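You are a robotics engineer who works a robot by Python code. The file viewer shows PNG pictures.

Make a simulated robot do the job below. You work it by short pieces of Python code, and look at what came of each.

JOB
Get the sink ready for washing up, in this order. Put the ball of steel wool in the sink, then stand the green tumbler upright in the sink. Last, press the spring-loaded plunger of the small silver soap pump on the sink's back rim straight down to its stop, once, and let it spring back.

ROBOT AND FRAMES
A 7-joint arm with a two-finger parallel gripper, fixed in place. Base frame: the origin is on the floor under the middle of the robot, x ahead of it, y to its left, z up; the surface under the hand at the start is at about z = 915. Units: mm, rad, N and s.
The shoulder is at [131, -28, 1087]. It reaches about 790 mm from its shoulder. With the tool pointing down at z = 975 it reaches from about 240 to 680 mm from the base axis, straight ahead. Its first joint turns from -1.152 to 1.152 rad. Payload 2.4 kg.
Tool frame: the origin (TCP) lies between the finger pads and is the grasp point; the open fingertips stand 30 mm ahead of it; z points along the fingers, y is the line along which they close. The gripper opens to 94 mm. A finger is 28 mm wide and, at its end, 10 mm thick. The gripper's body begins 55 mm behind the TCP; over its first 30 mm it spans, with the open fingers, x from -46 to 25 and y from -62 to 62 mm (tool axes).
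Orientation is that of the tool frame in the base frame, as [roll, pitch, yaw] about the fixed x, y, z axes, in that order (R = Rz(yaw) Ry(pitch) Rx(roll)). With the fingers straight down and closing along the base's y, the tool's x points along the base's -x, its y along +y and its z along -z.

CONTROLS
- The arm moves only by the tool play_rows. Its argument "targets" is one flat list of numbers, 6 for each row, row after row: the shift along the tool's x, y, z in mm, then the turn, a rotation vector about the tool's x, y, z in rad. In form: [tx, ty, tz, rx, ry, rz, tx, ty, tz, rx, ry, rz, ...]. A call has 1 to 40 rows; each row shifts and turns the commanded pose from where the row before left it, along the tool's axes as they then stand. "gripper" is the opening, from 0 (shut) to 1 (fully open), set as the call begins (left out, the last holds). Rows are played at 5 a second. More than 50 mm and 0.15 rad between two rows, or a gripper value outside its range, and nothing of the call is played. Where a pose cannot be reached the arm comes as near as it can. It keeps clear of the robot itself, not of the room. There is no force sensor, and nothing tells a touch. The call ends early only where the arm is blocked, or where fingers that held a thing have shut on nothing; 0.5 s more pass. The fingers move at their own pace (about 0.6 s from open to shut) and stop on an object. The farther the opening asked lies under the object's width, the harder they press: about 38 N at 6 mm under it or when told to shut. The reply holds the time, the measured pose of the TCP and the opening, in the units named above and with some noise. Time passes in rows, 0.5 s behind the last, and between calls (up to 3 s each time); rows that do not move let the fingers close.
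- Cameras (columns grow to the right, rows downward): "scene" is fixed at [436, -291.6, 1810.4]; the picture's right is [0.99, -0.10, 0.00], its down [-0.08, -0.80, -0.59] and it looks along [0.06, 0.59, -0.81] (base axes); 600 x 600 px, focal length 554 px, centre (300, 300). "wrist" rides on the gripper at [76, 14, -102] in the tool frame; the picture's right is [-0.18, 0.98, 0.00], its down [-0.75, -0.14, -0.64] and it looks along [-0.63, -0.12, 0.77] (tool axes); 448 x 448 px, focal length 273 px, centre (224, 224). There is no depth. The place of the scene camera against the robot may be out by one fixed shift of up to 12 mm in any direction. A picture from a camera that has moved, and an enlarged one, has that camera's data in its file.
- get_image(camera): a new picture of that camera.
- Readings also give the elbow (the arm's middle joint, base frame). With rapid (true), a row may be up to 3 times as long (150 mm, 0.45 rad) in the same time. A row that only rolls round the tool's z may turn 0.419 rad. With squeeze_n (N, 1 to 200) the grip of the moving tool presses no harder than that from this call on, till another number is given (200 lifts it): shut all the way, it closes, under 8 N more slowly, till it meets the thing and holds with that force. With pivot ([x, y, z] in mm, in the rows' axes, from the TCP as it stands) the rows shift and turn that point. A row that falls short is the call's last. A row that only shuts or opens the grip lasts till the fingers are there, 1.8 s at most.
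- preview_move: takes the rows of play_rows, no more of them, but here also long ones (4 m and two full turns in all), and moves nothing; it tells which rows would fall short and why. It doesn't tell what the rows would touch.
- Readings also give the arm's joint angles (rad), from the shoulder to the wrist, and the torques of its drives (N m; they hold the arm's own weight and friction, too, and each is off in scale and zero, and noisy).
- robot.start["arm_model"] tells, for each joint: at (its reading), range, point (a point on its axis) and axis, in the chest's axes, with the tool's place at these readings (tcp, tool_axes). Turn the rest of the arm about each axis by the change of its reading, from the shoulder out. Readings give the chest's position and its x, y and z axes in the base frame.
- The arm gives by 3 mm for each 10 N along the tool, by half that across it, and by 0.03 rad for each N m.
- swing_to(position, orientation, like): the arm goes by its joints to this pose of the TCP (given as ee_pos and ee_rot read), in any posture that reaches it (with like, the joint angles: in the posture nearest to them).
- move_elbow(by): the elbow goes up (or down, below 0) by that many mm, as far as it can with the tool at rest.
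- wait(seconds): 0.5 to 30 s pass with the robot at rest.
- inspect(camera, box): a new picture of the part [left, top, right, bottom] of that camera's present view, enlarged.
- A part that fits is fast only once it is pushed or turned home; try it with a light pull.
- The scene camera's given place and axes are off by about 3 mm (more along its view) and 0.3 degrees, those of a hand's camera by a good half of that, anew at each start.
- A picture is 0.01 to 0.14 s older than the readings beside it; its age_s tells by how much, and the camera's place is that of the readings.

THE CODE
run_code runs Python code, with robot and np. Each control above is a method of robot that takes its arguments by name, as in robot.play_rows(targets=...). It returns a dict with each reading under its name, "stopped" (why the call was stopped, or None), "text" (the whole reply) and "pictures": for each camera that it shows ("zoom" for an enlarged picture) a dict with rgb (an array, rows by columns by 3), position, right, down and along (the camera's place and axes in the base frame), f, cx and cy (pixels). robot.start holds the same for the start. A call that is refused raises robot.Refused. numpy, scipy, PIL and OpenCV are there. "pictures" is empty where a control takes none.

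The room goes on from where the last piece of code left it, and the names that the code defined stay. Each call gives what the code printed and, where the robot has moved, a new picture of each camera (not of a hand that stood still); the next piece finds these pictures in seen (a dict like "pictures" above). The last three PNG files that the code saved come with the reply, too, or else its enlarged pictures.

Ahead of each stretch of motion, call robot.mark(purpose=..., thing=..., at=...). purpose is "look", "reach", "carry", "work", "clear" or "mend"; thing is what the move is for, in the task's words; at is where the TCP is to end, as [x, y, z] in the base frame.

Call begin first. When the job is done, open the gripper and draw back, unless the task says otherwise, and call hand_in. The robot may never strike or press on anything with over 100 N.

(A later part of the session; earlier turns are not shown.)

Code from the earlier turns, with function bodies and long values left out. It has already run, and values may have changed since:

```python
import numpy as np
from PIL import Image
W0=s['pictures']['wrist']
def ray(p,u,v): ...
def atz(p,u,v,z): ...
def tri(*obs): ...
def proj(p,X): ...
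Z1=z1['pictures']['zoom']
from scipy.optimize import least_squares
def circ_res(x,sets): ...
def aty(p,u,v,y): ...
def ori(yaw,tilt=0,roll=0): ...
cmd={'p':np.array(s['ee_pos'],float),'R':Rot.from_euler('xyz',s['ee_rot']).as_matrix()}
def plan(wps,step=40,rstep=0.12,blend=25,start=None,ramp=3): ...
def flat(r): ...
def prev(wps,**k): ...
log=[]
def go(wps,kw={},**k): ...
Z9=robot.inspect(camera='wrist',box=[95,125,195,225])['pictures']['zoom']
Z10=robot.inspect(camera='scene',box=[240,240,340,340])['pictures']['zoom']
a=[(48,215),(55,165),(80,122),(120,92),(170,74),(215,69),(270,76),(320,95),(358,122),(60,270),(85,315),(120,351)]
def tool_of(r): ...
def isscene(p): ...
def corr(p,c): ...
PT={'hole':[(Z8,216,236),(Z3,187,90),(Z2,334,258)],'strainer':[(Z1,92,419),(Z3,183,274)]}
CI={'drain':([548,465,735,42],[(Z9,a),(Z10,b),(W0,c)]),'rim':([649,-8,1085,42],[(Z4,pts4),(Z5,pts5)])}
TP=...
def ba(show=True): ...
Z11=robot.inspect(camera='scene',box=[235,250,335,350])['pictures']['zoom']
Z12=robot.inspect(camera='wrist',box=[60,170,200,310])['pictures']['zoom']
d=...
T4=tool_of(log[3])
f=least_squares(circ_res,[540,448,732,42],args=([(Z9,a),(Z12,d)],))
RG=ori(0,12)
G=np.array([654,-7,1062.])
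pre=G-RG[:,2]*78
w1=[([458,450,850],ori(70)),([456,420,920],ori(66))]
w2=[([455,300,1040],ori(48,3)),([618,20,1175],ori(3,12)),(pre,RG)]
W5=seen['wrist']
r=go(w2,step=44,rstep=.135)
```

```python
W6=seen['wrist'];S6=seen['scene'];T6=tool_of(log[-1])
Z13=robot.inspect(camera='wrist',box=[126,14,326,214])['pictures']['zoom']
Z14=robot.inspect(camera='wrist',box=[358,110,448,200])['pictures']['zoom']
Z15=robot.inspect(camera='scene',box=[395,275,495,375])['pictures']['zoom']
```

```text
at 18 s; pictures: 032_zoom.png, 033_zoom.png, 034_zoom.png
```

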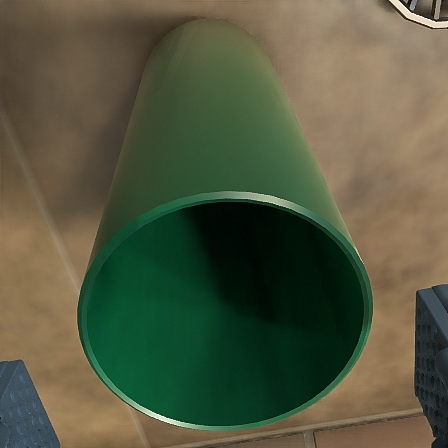

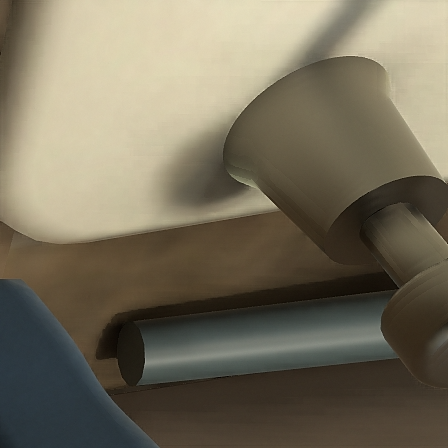

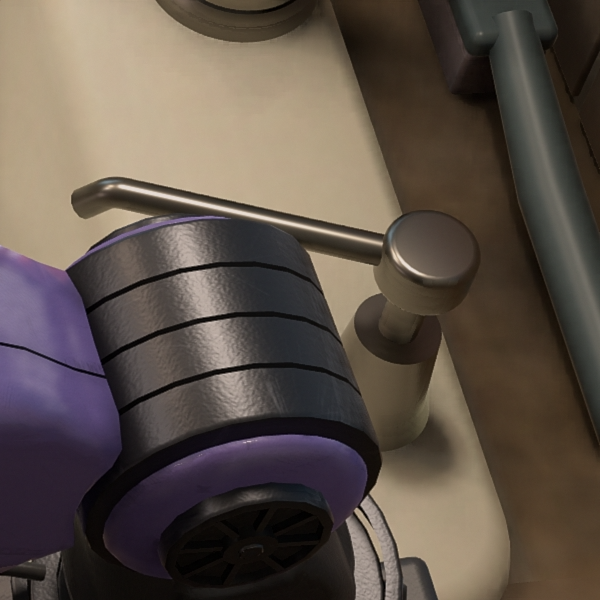

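```python
p13=[(78,320),(84,280),(110,240),(150,211),(190,196),(232,191),(275,196),(320,216),(355,250),(373,305),(362,350),(330,393),(285,419),(222,431),(170,424),(120,397),(89,360)]
CI['rim'][1].append((Z13,p13))
PT['collar']=[(Z14,390,220),(Z15,398,328)]
PT['brush']=[(Z14,131,354),(Z1,481,234)]
CC=ba()
for cc in (np.zeros(12),CC):
  for z in (1075,1080,1085):
    f=least_squares(lambda x:circ_res([x[0],x[1],z,x[2]],[(corr(Z13,cc),p13)]),[650,0,40]);print(z,f.x,f.fun.std())
  for z in (910,915,920):
    f=least_squares(lambda x:circ_res([x[0],x[1],z,x[2]],[(corr(Z13,cc),[(146,65),(157,42),(180,25),(208,18),(238,25),(260,42),(268,56)])]),[650,0,30]);print(z,f.x,f.fun.std())
  # fingertip inner corners in the tool frame
  for u,v in [(135,175),(312,144),(152.5,210),(311.5,189)]:
    o,dd=ray(corr(W6,cc),u,v);o=T6[1].T@(o-T6[0]);dd=T6[1].T@dd;print('tip',o+dd*(30-o[2])/dd[2])
```

```text
cost 7.755548140089546 cam [ 1.742  0.673  5.537 -0.865  3.946 -0.812 -0.702 -1.445 -3.27  -0.619
  0.787  0.871]
hole [411.364 113.367 946.971] [1.293 1.894 5.468]
strainer [600.88   99.946 940.111] [2.589 1.791 5.323]
drainc [548.997 464.771 732.731] [2.604 2.764 5.563]
collar [786.621 227.362 966.695] [4.574 4.377 5.667]
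brush [865.255 205.238 924.939] [5.387 3.796 5.903]
drain [549.274 464.105 735.85   42.444] [1.549 1.322 2.532 0.438]
rim [ 652.744   -7.512 1081.455   42.212] [1.897 1.09  2.979 0.514]
[[ 23.933 -39.316 -64.44 ]
 [ 24.114 -21.618 -64.429]
 [ 21.44   39.981 -62.077]
 [ 25.727   6.103 -89.094]]
1075 [660.687  -8.253  43.975] 0.15955796612886827
1080 [656.651  -7.772  42.483] 0.1541455520810849
1085 [652.615  -7.292  40.991] 0.14873313803329732
910 [657.279  -8.041  31.656] 0.2342648014273672
915 [655.429  -7.818  31.15 ] 0.23051536478481632
920 [653.579  -7.594  30.643] 0.22676592814223898
tip [  9.192 -49.285  30.   ]
tip [ 9.265 46.257 30.   ]
tip [-15.534 -48.259  30.   ]
tip [-18.266  46.46   30.   ]
1075 [658.05   -8.263  44.272] 0.16860762843653793
1080 [654.007  -7.789  42.779] 0.16292173638891874
1085 [649.964  -7.314  41.286] 0.15723584434131108
910 [654.342  -7.847  31.749] 0.23515236348536417
915 [652.487  -7.629  31.242] 0.23139915441464362
920 [650.633  -7.411  30.735] 0.22764594534388632
tip [ 11.599 -49.989  30.   ]
tip [11.608 46.708 30.   ]
tip [-13.434 -48.964  30.   ]
tip [-16.285  46.914  30.   ]
at 18 s; pictures: none, as the robot has not moved
```

```python
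G=np.array([656.5,-6.8,1064.])
robot.mark(purpose='reach',thing='green tumbler',at=[float(x) for x in G])
r=go([(G,RG)],step=26,ramp=2)
if r['stopped'] is None and np.linalg.norm(np.array(r['ee_pos'])-G)<4:
    r=robot.play_rows(targets=[0]*6,gripper=0.0,squeeze_n=20);print(r['text'])
rg=r
```

```text
clock: 19.7
ee_pos: [658.3, -7.9, 1064.3]
ee_rot: [-3.14, 0.208, 3.14]
gripper_width: 94.0
joint angles: [0.202, -0.243, 0.768, 1.105, -0.009, 1.061, 0.045]
joint torques: [-0.3, 0.22, -6.91, -3.44, -0.03, -0.43, -0.01]
elbow: [352.8, -15.8, 1308.4]
joints allow a turn about the tool's z of: [3.142, -3.142]
chest position: [-0.3, 0.4, 1119.5]
chest axes: [[1.0, 0.0, 0.0], [0.0, 1.0, 0.0], [0.0, 0.0, 1.0]]
stopped None err [ 1.8 -1.1  0.3] [-0.002  0.001 -0.002]
clock: 21.0
ee_pos: [658.3, -7.9, 1064.2]
ee_rot: [-3.14, 0.208, 3.14]
gripper_width: 83.9
joint angles: [0.202, -0.243, 0.768, 1.105, -0.01, 1.061, 0.045]
joint torques: [-0.48, 0.26, -7.0, -3.63, -0.01, -0.27, 0.01]
elbow: [352.8, -15.8, 1308.4]
joints allow a turn about the tool's z of: [3.142, -3.142]
chest position: [-0.3, 0.4, 1119.5]
chest axes: [[1.0, 0.0, 0.0], [0.0, 1.0, 0.0], [0.0, 0.0, 1.0]]
at 21 s; pictures: scene, wrist
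```

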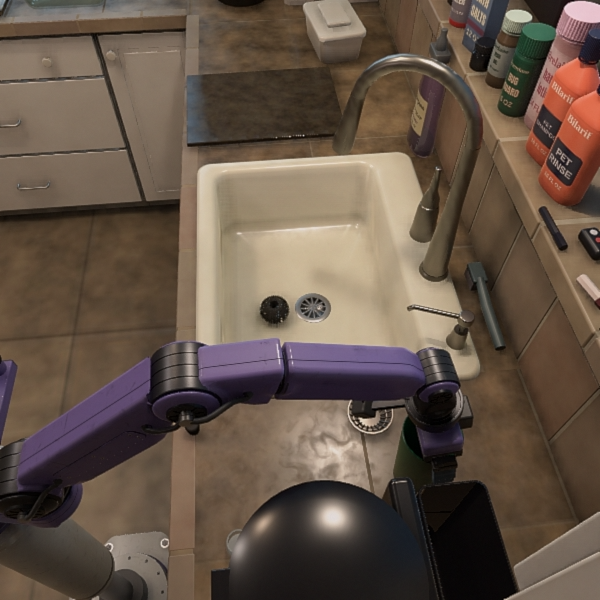

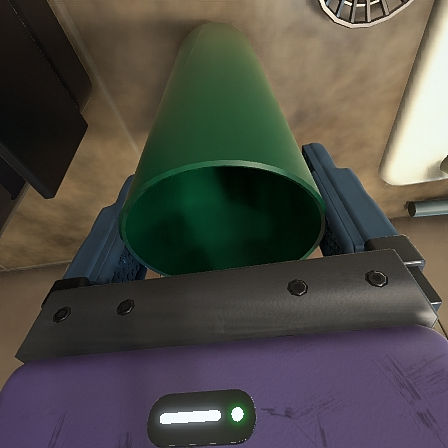

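```python
W7=seen['wrist']
RP=ori(20,12)
wps=[([650,-5,1138],RG),([560,170,1138],ori(12,12)),([520,320,1125],RP),([520,325,915],RP)]
ps=prev(wps,step=40)
print(np.array([p for p,_ in ps]))
robot.mark(purpose='carry',thing='green tumbler',at=[520,325,884])
r=go(wps,step=40)
Z16=robot.inspect(camera='scene',box=[230,260,370,400])['pictures']['zoom']
```

```text
19 rows: every row is in reach
[[ 655.685   -6.549 1073.103]
 [ 653.585   -5.657 1094.885]
 [ 648.181    0.601 1123.907]
 [ 634.989   24.364 1136.802]
 [ 617.446   58.301 1137.985]
 [ 599.471   93.252 1138.   ]
 [ 581.547  128.238 1137.976]
 [ 564.832  163.667 1137.449]
 [ 552.119  200.563 1135.257]
 [ 541.782  238.33  1132.075]
 [ 531.77   275.87  1128.487]
 [ 523.433  307.296 1118.931]
 [ 520.277  319.776 1090.889]
 [ 520.003  321.713 1052.559]
 [ 520.     322.66  1013.265]
 [ 520.     323.596  973.959]
 [ 520.     324.376  941.204]
 [ 520.     324.844  921.551]
 [ 520.     325.     915.   ]]
clock: 25.2
ee_pos: [518.9, 320.4, 912.0]
ee_rot: [3.137, 0.204, -2.793]
gripper_width: 83.8
joint angles: [-0.136, -0.553, 0.901, 1.468, -0.117, 0.581, 0.433]
joint torques: [-0.36, 0.26, -7.28, -2.94, -0.08, -0.29, 0.02]
elbow: [320.6, 171.8, 1280.5]
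joints allow a turn about the tool's z of: [2.618, -3.491]
chest position: [-0.3, 0.4, 1119.5]
chest axes: [[1.0, 0.0, 0.0], [0.0, 1.0, 0.0], [0.0, 0.0, 1.0]]
stopped None err [-1.1 -4.6 -3. ] [0.002 0.007 0.   ]
at 25 s; pictures: scene, wrist, 040_zoom.png
```

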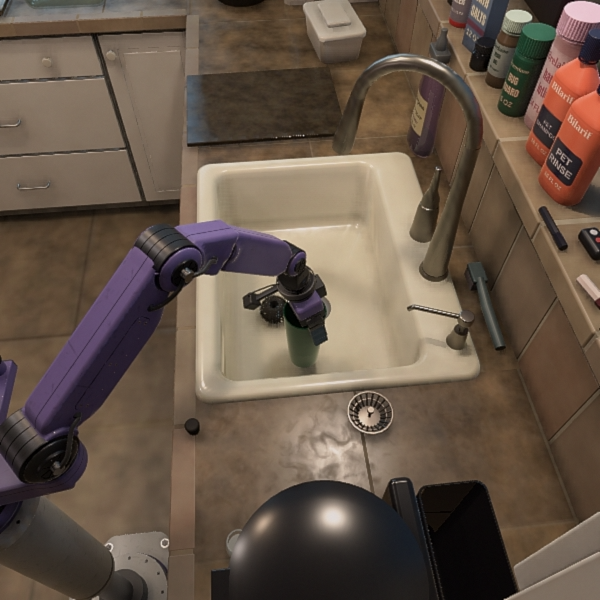

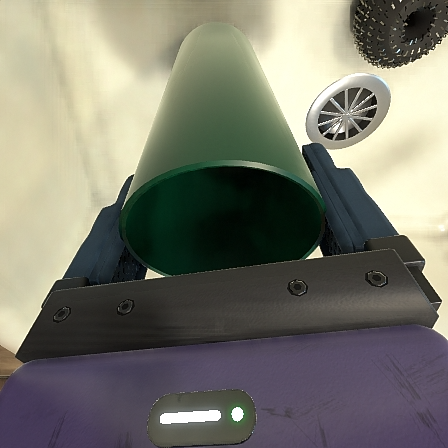

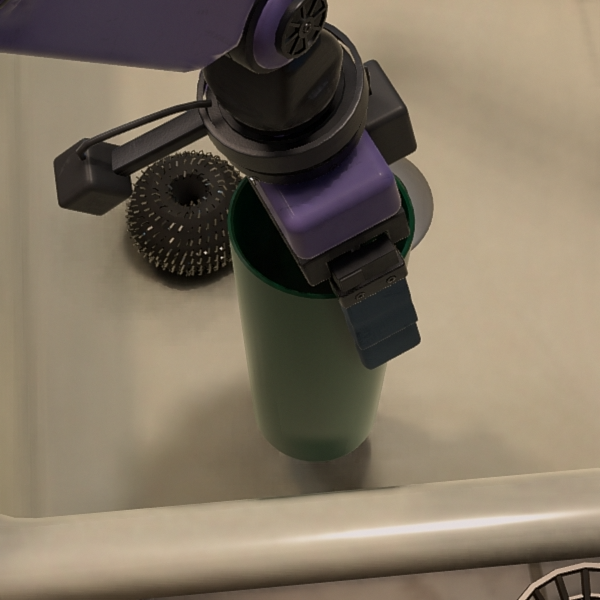

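```python
W8=seen['wrist']
robot.mark(purpose='carry',thing='green tumbler',at=[520,325,884])
r=go([([520,325,885],RP)],step=9,ramp=2)
Z17=robot.inspect(camera='scene',box=[255,295,355,395])['pictures']['zoom']
```

```text
clock: 26.7
ee_pos: [519.8, 323.4, 884.7]
ee_rot: [3.137, 0.204, -2.793]
gripper_width: 83.8
joint angles: [-0.147, -0.543, 0.974, 1.442, -0.126, 0.532, 0.443]
joint torques: [-0.58, 0.26, -7.3, -3.13, -0.05, -0.35, 0.01]
elbow: [327.6, 183.0, 1263.9]
joints allow a turn about the tool's z of: [2.618, -3.491]
chest position: [-0.3, 0.4, 1119.5]
chest axes: [[1.0, 0.0, 0.0], [0.0, 1.0, 0.0], [0.0, 0.0, 1.0]]
stopped None err [-0.2 -1.6 -0.3] [0.002 0.007 0.   ]
at 27 s; pictures: scene, wrist, 043_zoom.png
```

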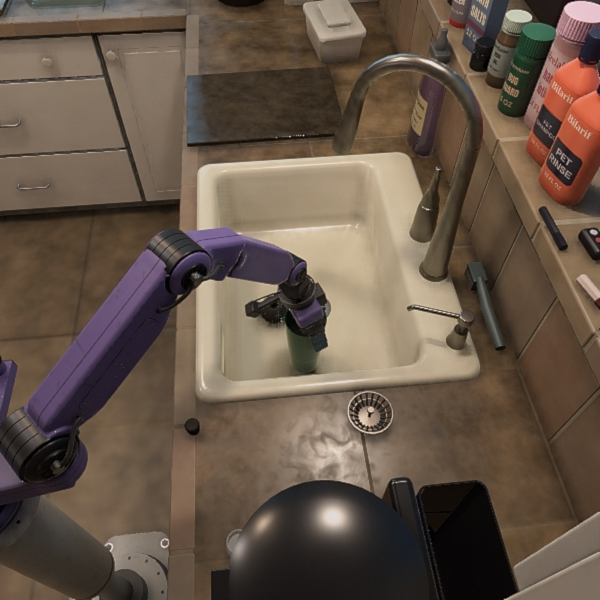

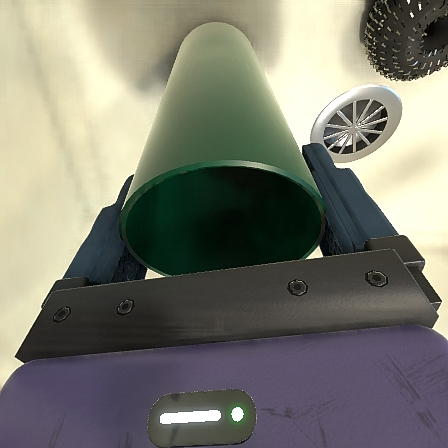

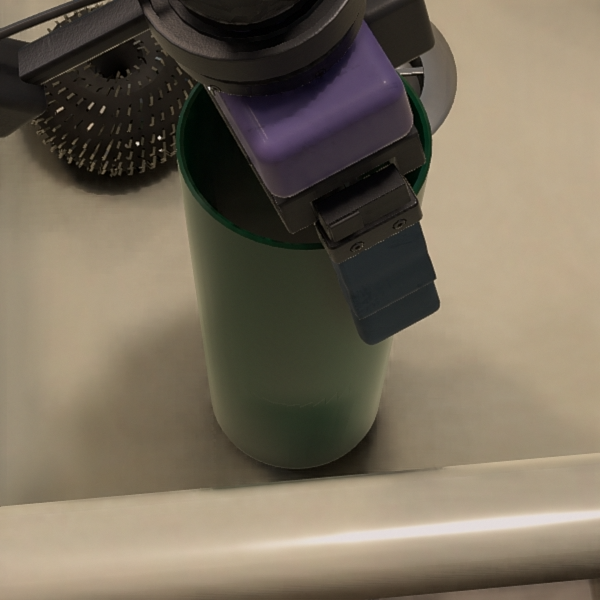

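```python
W9=seen['wrist']
r=go([([520,325,880.5],RP)],step=4,ramp=1)
Z18=robot.inspect(camera='scene',box=[255,295,355,395])['pictures']['zoom']
```

```text
clock: 27.3
ee_pos: [520.0, 324.4, 882.0]
ee_rot: [3.137, 0.204, -2.793]
gripper_width: 83.8
joint angles: [-0.148, -0.543, 0.981, 1.436, -0.126, 0.532, 0.443]
joint torques: [0.09, 0.61, -5.03, -2.2, -0.07, -0.38, -0.07]
elbow: [328.8, 181.5, 1261.2]
joints allow a turn about the tool's z of: [2.618, -3.491]
chest position: [-0.4, 0.4, 1119.5]
chest axes: [[1.0, 0.0, 0.0001], [0.0, 1.0, 0.0], [-0.0001, 0.0, 1.0]]
stopped None err [ 0.  -0.6  1.5] [0.002 0.007 0.   ]
at 27 s; pictures: scene, wrist, 046_zoom.png
```

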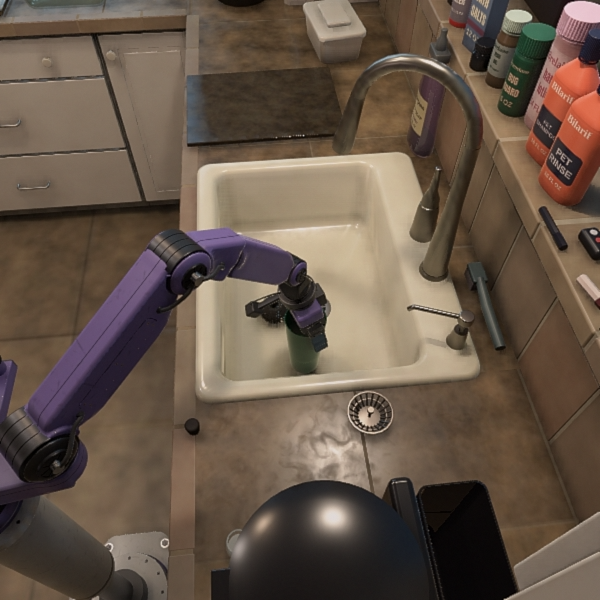

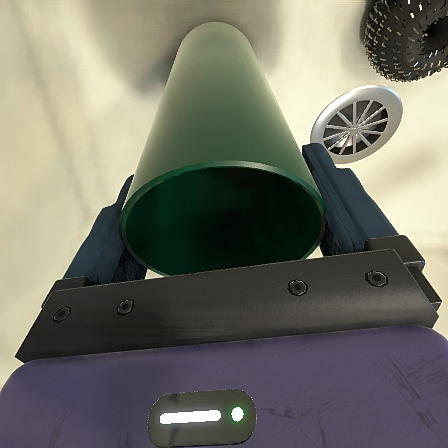

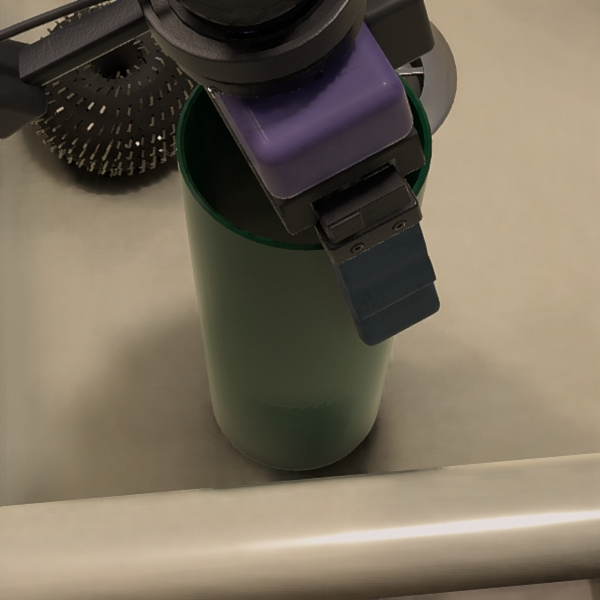

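```python
top=aty(corr(Z15,CC),433,247,227.4);print('pump top',top)
RU=ori(16,50)
tipT=np.array([13,0,29.])
hover=top+np.array([0,0,36])-RU@tipT
up=[([515,323,958],RP)]
w2=[([590,290,1075],ori(18,30)),(hover,RU)]
ps=prev(up+w2,step=40,rstep=.12);print(hover)
robot.mark(purpose='clear',thing='green tumbler',at=[515,323,958])
r=robot.play_rows(targets=[0]*6,gripper=1.0);print(r['gripper_width'])
r=go(up,step=32,ramp=2)
```

```text
pump top [ 787.386  227.4   1008.262]
14 rows: every row is in reach
[ 774.064  223.58  1072.861]
93.9
clock: 29.4
ee_pos: [517.1, 320.6, 956.2]
ee_rot: [3.137, 0.204, -2.793]
gripper_width: 93.9
joint angles: [-0.145, -0.546, 0.798, 1.477, -0.103, 0.672, 0.417]
joint torques: [-0.97, 0.34, -6.98, -3.02, -0.03, -0.15, 0.03]
elbow: [306.7, 165.0, 1303.0]
joints allow a turn about the tool's z of: [2.618, -3.491]
chest position: [-0.3, 0.4, 1119.5]
chest axes: [[1.0, 0.0, 0.0], [0.0, 1.0, 0.0], [0.0, 0.0, 1.0]]
stopped None err [ 2.1 -2.4 -1.8] [0.002 0.007 0.   ]
at 29 s; pictures: scene, wrist
```

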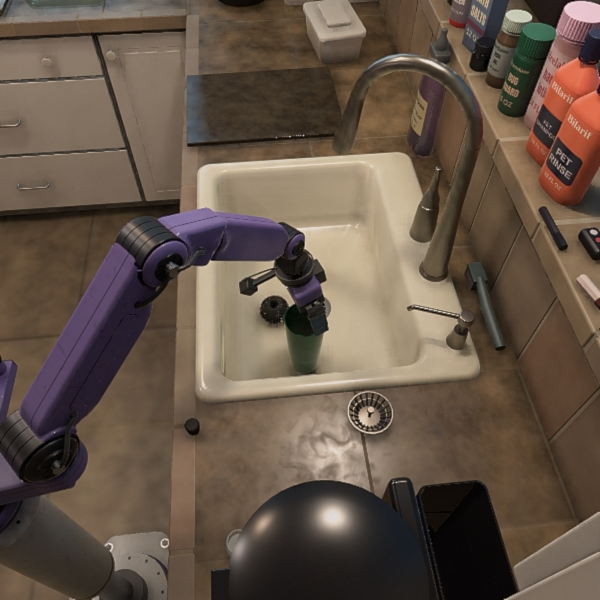

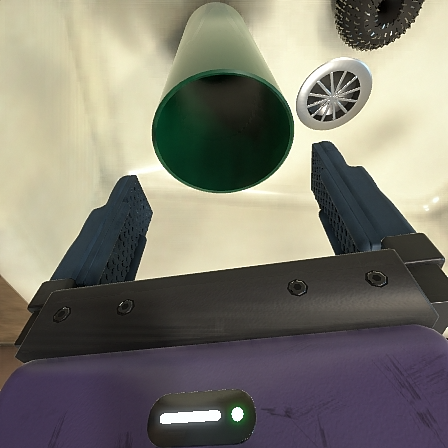

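```python
ZP0=robot.inspect(camera='scene',box=[395,275,495,375])['pictures']['zoom']
robot.mark(purpose='reach',thing='plunger of the soap pump',at=[float(x) for x in hover])
r=go(w2,step=40,rstep=.12,kw=dict(gripper=0.0,squeeze_n=200))
ZP1=robot.inspect(camera='scene',box=[405,260,505,360])['pictures']['zoom']
```

```text
clock: 32.2
ee_pos: [774.5, 221.2, 1070.9]
ee_rot: [3.137, 0.871, -2.861]
gripper_width: 0.1
joint angles: [0.01, -0.358, 1.019, 0.845, -0.124, 0.41, 0.159]
joint torques: [-1.15, 0.39, -8.64, -3.79, -0.12, -1.34, 0.07]
elbow: [381.5, 91.3, 1252.6]
joints allow a turn about the tool's z of: [3.142, -3.142]
chest position: [-0.3, 0.4, 1119.5]
chest axes: [[1.0, 0.0, 0.0], [0.0, 1.0, 0.0], [0.0, 0.0, 1.0]]
stopped None err [ 0.436 -2.38  -1.961] [0.002 0.002 0.005]
at 32 s; pictures: scene, wrist, 052_zoom.png, 054_zoom.png
```

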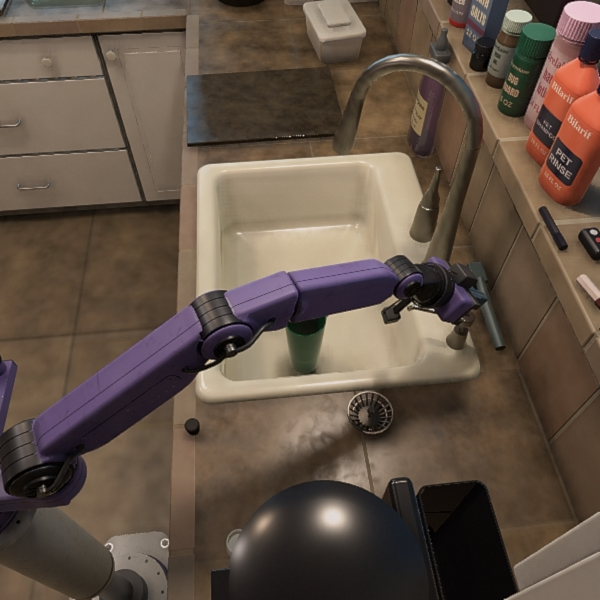

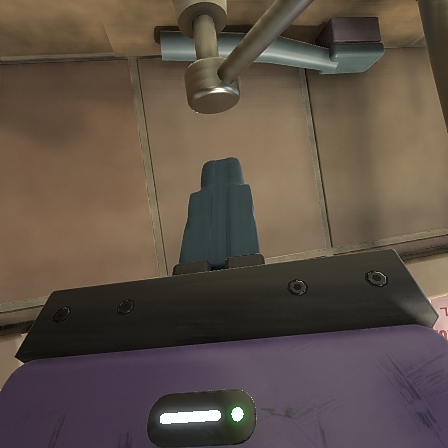

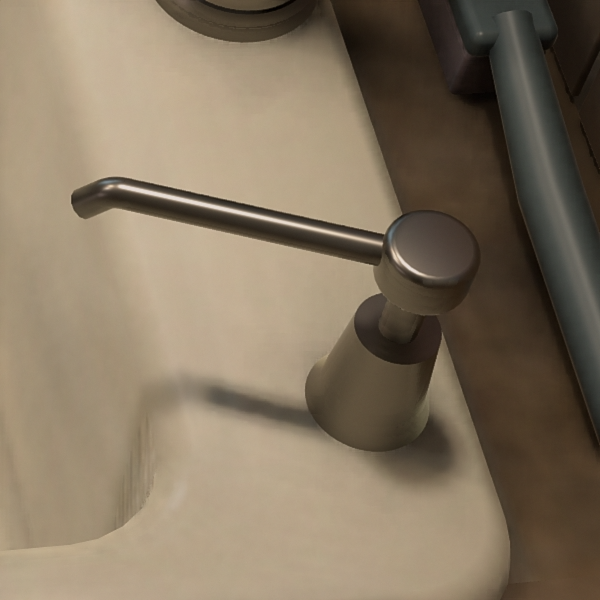

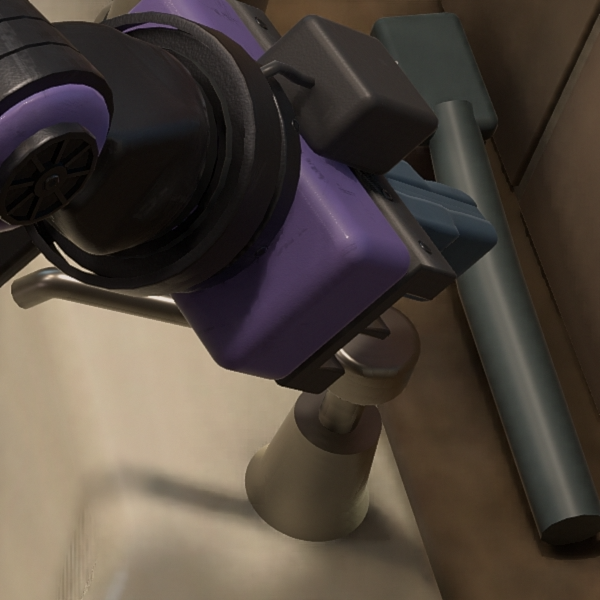

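```python
WP=seen['wrist'];TH=tool_of(log[-1])
q=robot.inspect(camera='wrist',box=[140,0,320,180]);ZP2=q['pictures']['zoom']
print(ZP2['position'],WP['position'],TH[0]+TH[1]@np.array([76,14,-102]))
Image.fromarray(ZP2['rgb']).resize((896,896),Image.LANCZOS).save('a.png')
```

```text
[ 647.9  199.5 1077.3] [ 647.9  199.5 1077.3] [ 648.696  199.026 1078.497]
at 32 s; pictures: a.png
```

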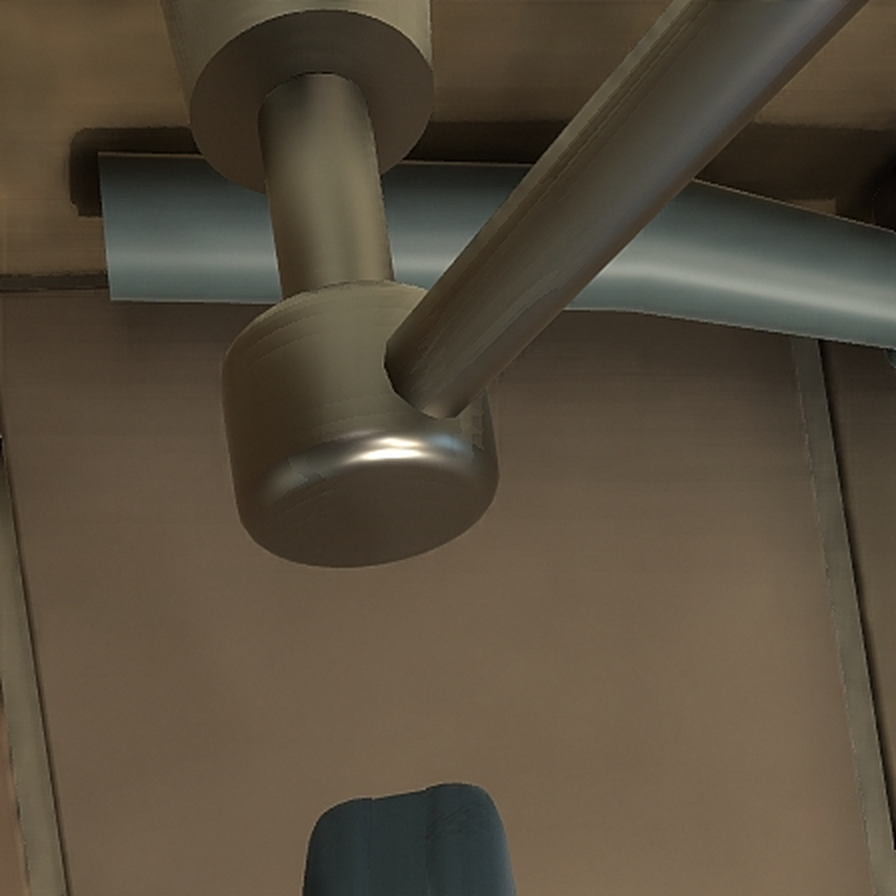

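```python
PT['collar'].append((ZP2,312/2,108/2))
PT['top']=[(ZP2,372/2,512/2),(ZP0,434,246)]
CI['collarring']=([786,227,967,14],[(ZP2,[(u/2,v/2) for u,v in [(190,120),(205,68),(250,26),(320,9),(390,24),(425,60),(433,95),(415,145),(215,168),(255,189)]]),(ZP0,[(355,326),(362,305),(378,294),(365,348),(385,361),(405,364),(428,355),(441,331)]),(Z14,[(328,242),(340,215),(370,192),(420,176),(445,182),(340,262),(365,265)])])
CC=ba()
for cc in (np.zeros(12),CC):
    print('top',tri(*[(corr(p,cc),u,v) for p,u,v in PT['top']]),'collar',tri(*[(corr(p,cc),u,v) for p,u,v in PT['collar']]))
    o,dd=ray(corr(ZP2,cc),401/2,794/2);o=TH[1].T@(o-TH[0]);dd=TH[1].T@dd;print('tip',o+dd*(29-o[2])/dd[2])
    print([proj(corr(ZP1,cc),TH[0]+TH[1]@np.array(t)) for t in ([-14,-10,30],[-14,10,30],[14,-10,30])])
print('tip now',TH[0]+TH[1]@tipT)
```

```text
cost 8.367766357735261 cam [ 1.777  1.073  6.24  -0.977  3.906 -1.253 -0.699 -2.088 -2.339 -0.768
  0.973  0.551]
hole [411.376 113.341 946.174] [1.291 1.889 5.273]
strainer [600.958  99.997 939.168] [2.436 1.761 4.737]
drainc [549.079 464.941 731.529] [2.587 2.728 5.142]
collar [785.979 226.492 966.583] [2.253 1.402 2.075]
brush [865.316 205.2   924.113] [4.775 3.424 5.133]
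top [ 786.962  226.693 1009.479] [2.864 1.386 1.83 ]
drain [549.331 464.25  734.727  42.44 ] [1.541 1.293 1.789 0.437]
rim [ 652.96    -7.464 1080.478   42.194] [1.596 1.08  2.096 0.467]
collarring [786.385 226.517 966.507  12.957] [1.649 1.108 1.46  0.283]
[[ 23.848 -39.272 -63.363]
 [ 24.049 -21.579 -63.361]
 [ 21.251  40.033 -60.885]
 [ 25.62    6.114 -87.982]]
top (array([ 781.07 ,  225.46 , 1015.084]), [0.3, 0.3]) collar (array([782.49 , 224.41 , 971.952]), [2.7, 1.9, 1.7])
tip [13.106  0.611 29.   ]
[array([514.201, 245.028]), array([474.344, 191.85 ]), array([438.808, 308.793])]
top (array([ 786.956,  226.646, 1009.446]), [0.1, 0.1]) collar (array([786.451, 226.655, 966.218]), [0.5, 0.4, 0.2])
tip [15.909  0.58  29.   ]
[array([501.048, 239.369]), array([461.098, 185.898]), array([425.227, 303.439])]
tip now [ 787.734  225.153 1042.278]
at 32 s; pictures: none, as the robot has not moved
```

```python
P0=cmd['p'].copy();P0[:2]+=[-0.8,0]
robot.mark(purpose='work',thing='plunger of the soap pump',at=[float(P0[0]),float(P0[1]),1019.])
r=go([([P0[0],P0[1],1027],RU)],step=9,ramp=2)
def look():
    q=robot.inspect(camera='wrist',box=[140,40,300,200]);return q
q1=look();print(q1['text'])
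```

```text
clock: 34.1
ee_pos: [774.3, 222.5, 1030.9]
ee_rot: [3.139, 0.883, -2.862]
gripper_width: 0.1
joint angles: [0.002, -0.351, 1.066, 0.908, -0.18, 0.29, 0.218]
joint torques: [-0.7, 0.16, -3.77, -0.97, -0.05, 0.58, 0.08]
elbow: [386.6, 95.4, 1235.0]
joints allow a turn about the tool's z of: [3.316, -3.316]
chest position: [-0.5, 0.3, 1119.5]
chest axes: [[1.0, 0.0, 0.0002], [0.0, 1.0, 0.0001], [-0.0002, -0.0001, 1.0]]
stopped None err [ 1.036 -1.08   3.9  ] [ 0.004 -0.009  0.002]
2.80 times; it has an f, cx and cy of its own
at 35 s; pictures: scene, wrist, 058_zoom.png
```

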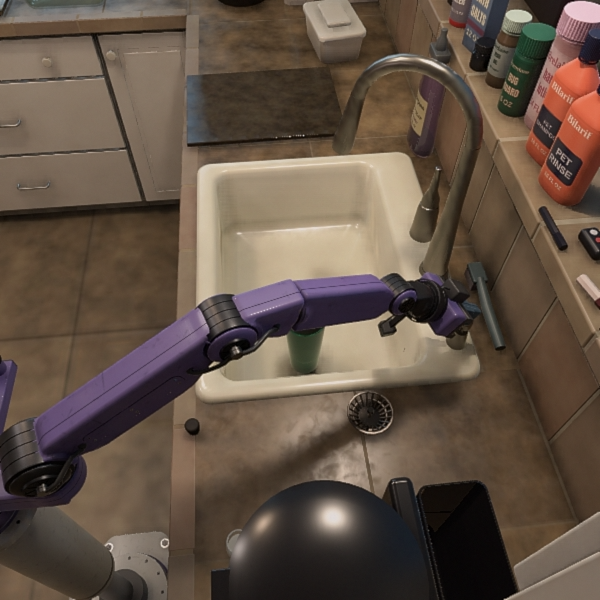

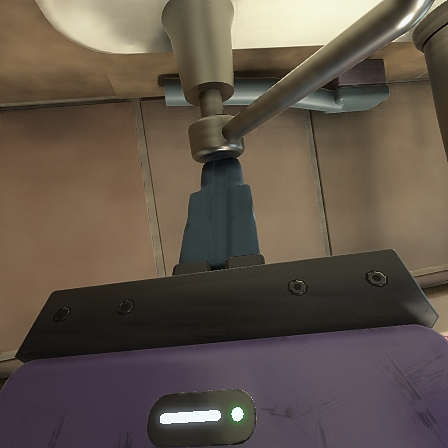

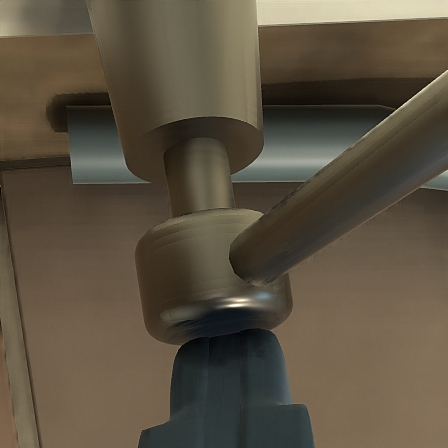

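```python
def zcyl(p,u,v,R):
    o,dd=ray(corr(p,CC),u,v);e=o[:2]-np.array([786.4,226.5]);A=dd[:2]@dd[:2];B=e@dd[:2];C=e@e-R*R
    t=(-B-np.sqrt(B*B-A*C))/A;return o+t*dd
Q1=q1['pictures']['zoom']
print('rest',zcyl(ZP2,355/2,281/2,13.2),zcyl(ZP2,320/2,9/2,13))
print('now',zcyl(Q1,208,209,13.2),zcyl(Q1,196,118,13))
r=go([([P0[0]-1,P0[1]-.3,1016],RU)],step=5,ramp=1)
q2=look()
```

```text
rest [773.229 225.619 993.376] [773.406 226.118 966.501]
now [773.34  224.584 982.05 ] [773.507 224.839 966.457]
clock: 35.5
ee_pos: [773.7, 222.4, 1024.6]
ee_rot: [3.134, 0.893, -2.864]
gripper_width: 0.1
joint angles: [0.003, -0.353, 1.072, 0.923, -0.188, 0.258, 0.227]
joint torques: [1.04, 0.75, -0.43, 1.35, -0.09, 2.15, 0.05]
elbow: [383.1, 88.4, 1234.6]
joints allow a turn about the tool's z of: [3.316, -3.316]
chest position: [-0.7, 0.3, 1119.5]
chest axes: [[1.0, 0.0, 0.0004], [0.0, 1.0, 0.0001], [-0.0004, -0.0001, 1.0]]
stopped None err [ 1.436 -0.88   8.6  ] [ 0.01  -0.018  0.004]
at 36 s; pictures: scene, wrist, 061_zoom.png
```

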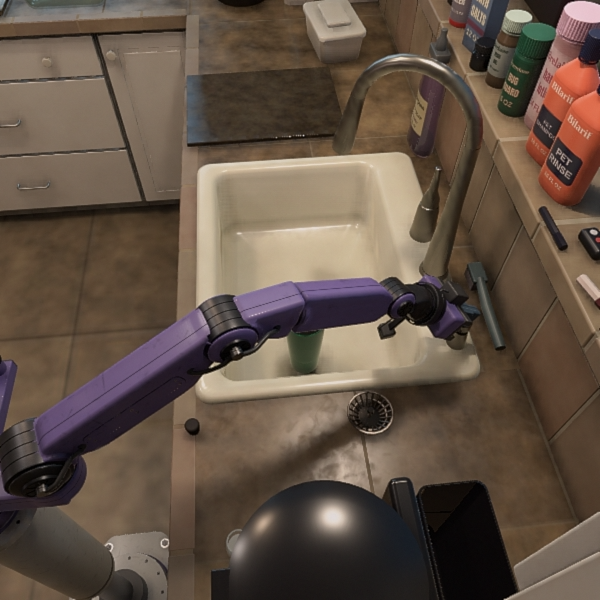

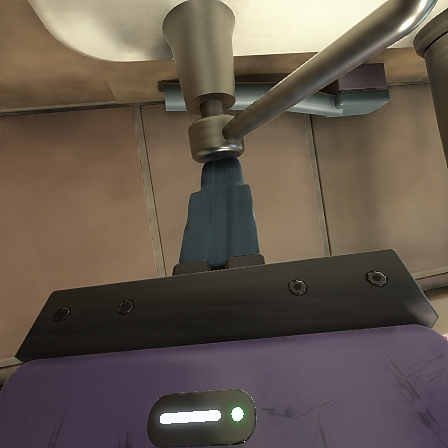

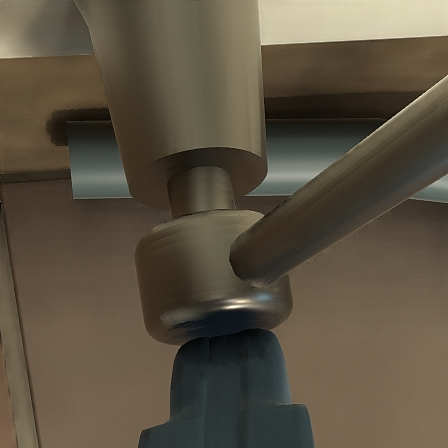

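```python
Q2=q2['pictures']['zoom']
print('now',zcyl(Q2,208,210,13.2),zcyl(Q2,200,147.5,13))
r=go([([P0[0]-1,P0[1]-.3,1008],RU)],step=4,ramp=1)
q3=look()
```

```text
now [773.493 223.732 977.284] [773.643 223.998 966.589]
clock: 36.9
ee_pos: [773.3, 222.2, 1024.3]
ee_rot: [3.133, 0.907, -2.865]
gripper_width: 0.1
joint angles: [0.0, -0.349, 1.066, 0.944, -0.208, 0.23, 0.246]
joint torques: [-0.3, 0.94, 4.22, 4.48, -0.02, 4.11, 0.06]
elbow: [384.5, 91.4, 1233.3]
joints allow a turn about the tool's z of: [3.316, -3.316]
chest position: [-0.5, 0.2, 1119.4]
chest axes: [[1.0, 0.0, 0.0006], [0.0, 1.0, 0.0002], [-0.0006, -0.0002, 1.0]]
stopped None err [ 1.036 -1.08  16.3  ] [ 0.015 -0.032  0.004]
at 37 s; pictures: scene, wrist, 064_zoom.png
```

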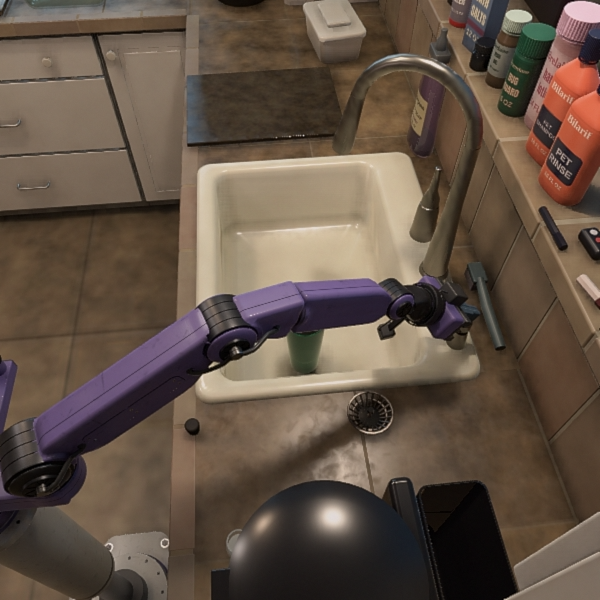

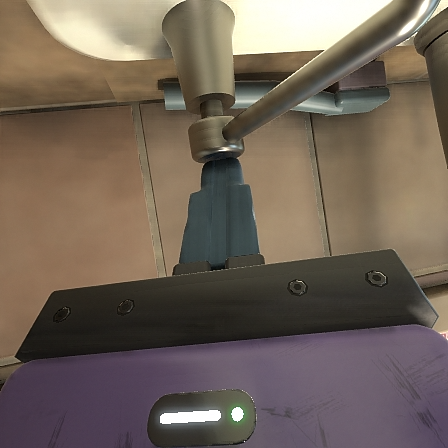

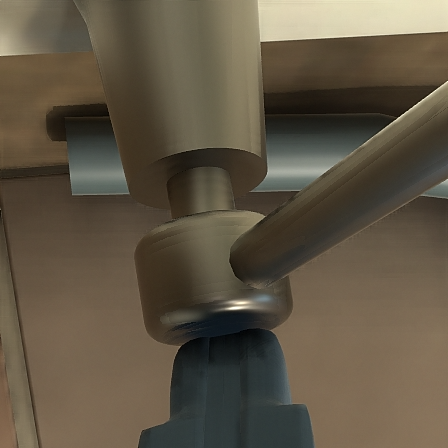

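```python
robot.mark(purpose='clear',thing='plunger of the soap pump',at=[float(P0[0]-1),float(P0[1]),1073.])
r=go([([P0[0]-1,P0[1],1073],RU)],step=16,ramp=2)
q4=robot.inspect(camera='wrist',box=[140,0,320,180])
Image.fromarray(np.hstack([ZP2['rgb'],q4['pictures']['zoom']['rgb']])).save('a.png')
```

```text
clock: 38.6
ee_pos: [772.1, 222.2, 1071.4]
ee_rot: [3.139, 0.872, -2.862]
gripper_width: 0.1
joint angles: [0.0, -0.349, 1.004, 0.869, -0.129, 0.401, 0.164]
joint torques: [-0.77, 0.07, -8.44, -3.82, -0.14, -1.16, 0.08]
elbow: [377.4, 90.5, 1253.9]
joints allow a turn about the tool's z of: [3.142, -3.142]
chest position: [0.5, -1.2, 1119.2]
chest axes: [[1.0, 0.0, 0.0], [0.0, 1.0, 0.0], [0.0, 0.0, 1.0]]
stopped None err [-0.164 -1.38  -1.6  ] [0.001 0.001 0.002]
at 39 s; pictures: scene, wrist, a.png
```

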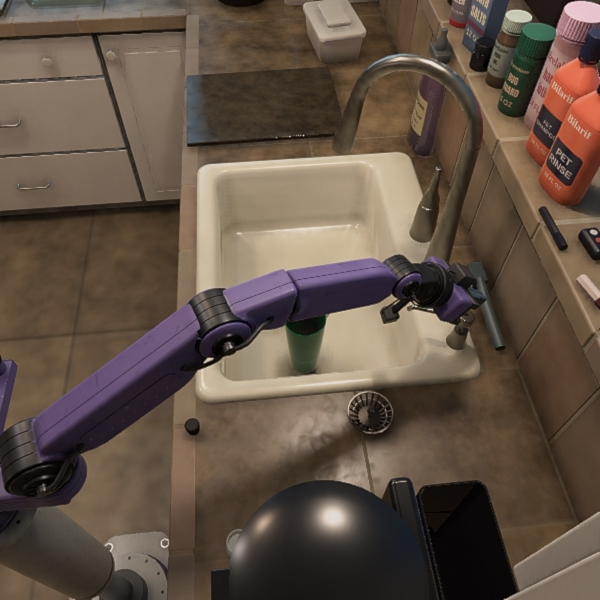

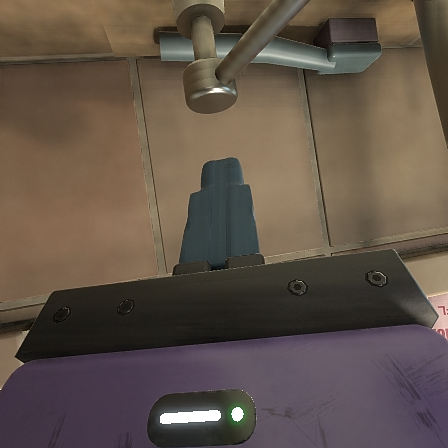

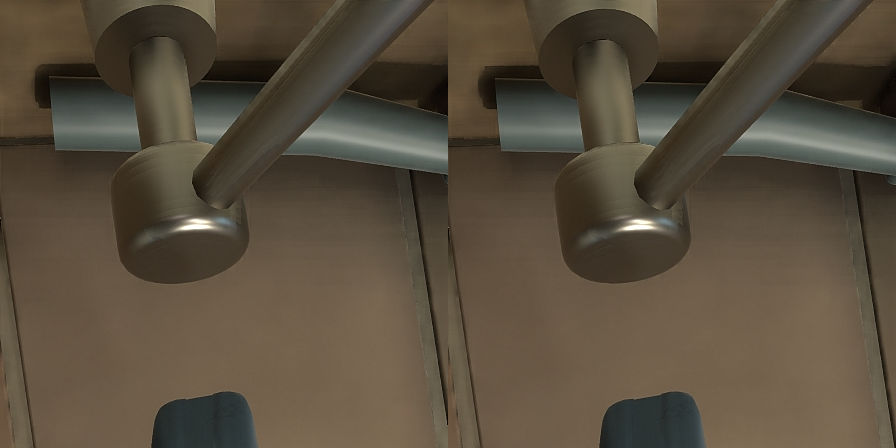

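```python
wps=[([570,70,1170],ori(10,22))]
ps=prev(wps,step=42)
robot.mark(purpose='clear',thing='soap pump',at=[570,70,1170])
r=go(wps,step=42,kw=dict(gripper=1.0))
q5=robot.inspect(camera='scene',box=[230,170,510,450])
```

```text
10 rows: every row is in reach
clock: 40.9
ee_pos: [570.4, 70.8, 1168.1]
ee_rot: [3.138, 0.387, -2.97]
gripper_width: 93.7
joint angles: [0.272, -0.518, 0.304, 1.51, -0.031, 0.942, 0.087]
joint torques: [-0.42, 0.3, -4.83, -4.04, -0.04, -0.45, 0.03]
elbow: [236.4, -7.6, 1390.5]
joints allow a turn about the tool's z of: [3.142, -3.142]
chest position: [0.5, -1.2, 1119.2]
chest axes: [[1.0, 0.0, 0.0], [0.0, 1.0, 0.0], [0.0, 0.0, 1.0]]
stopped None err [ 0.4  0.8 -1.9] [ 0.004 -0.002 -0.002]
at 41 s; pictures: scene, wrist, 071_zoom.png
```

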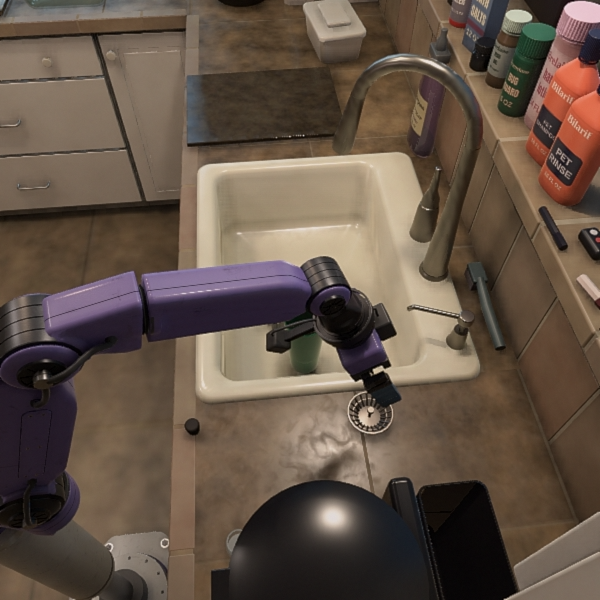

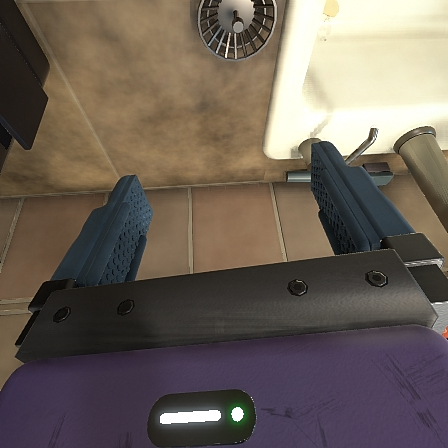

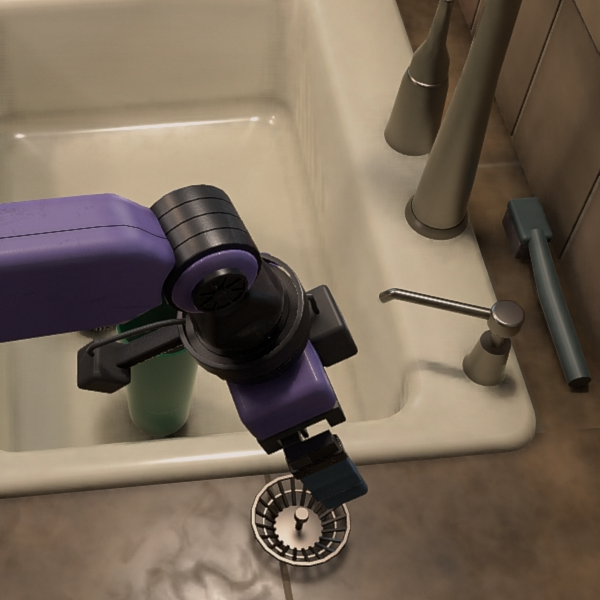

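```python
q6=robot.inspect(camera='wrist',box=[290,0,380,90]);print(atz(seen['wrist'],332,7,735))
```

```text
[680.999 273.294 735.   ]
at 41 s; pictures: 073_zoom.png
```

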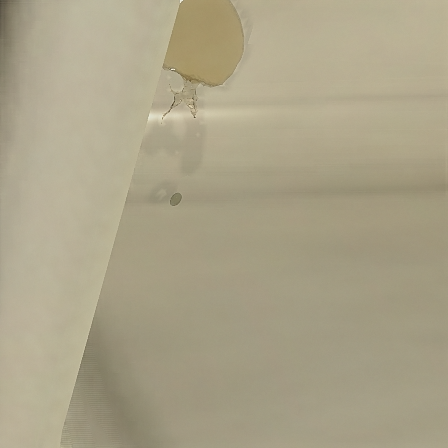

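Request:
hand_in()

```text
Handed in.
```

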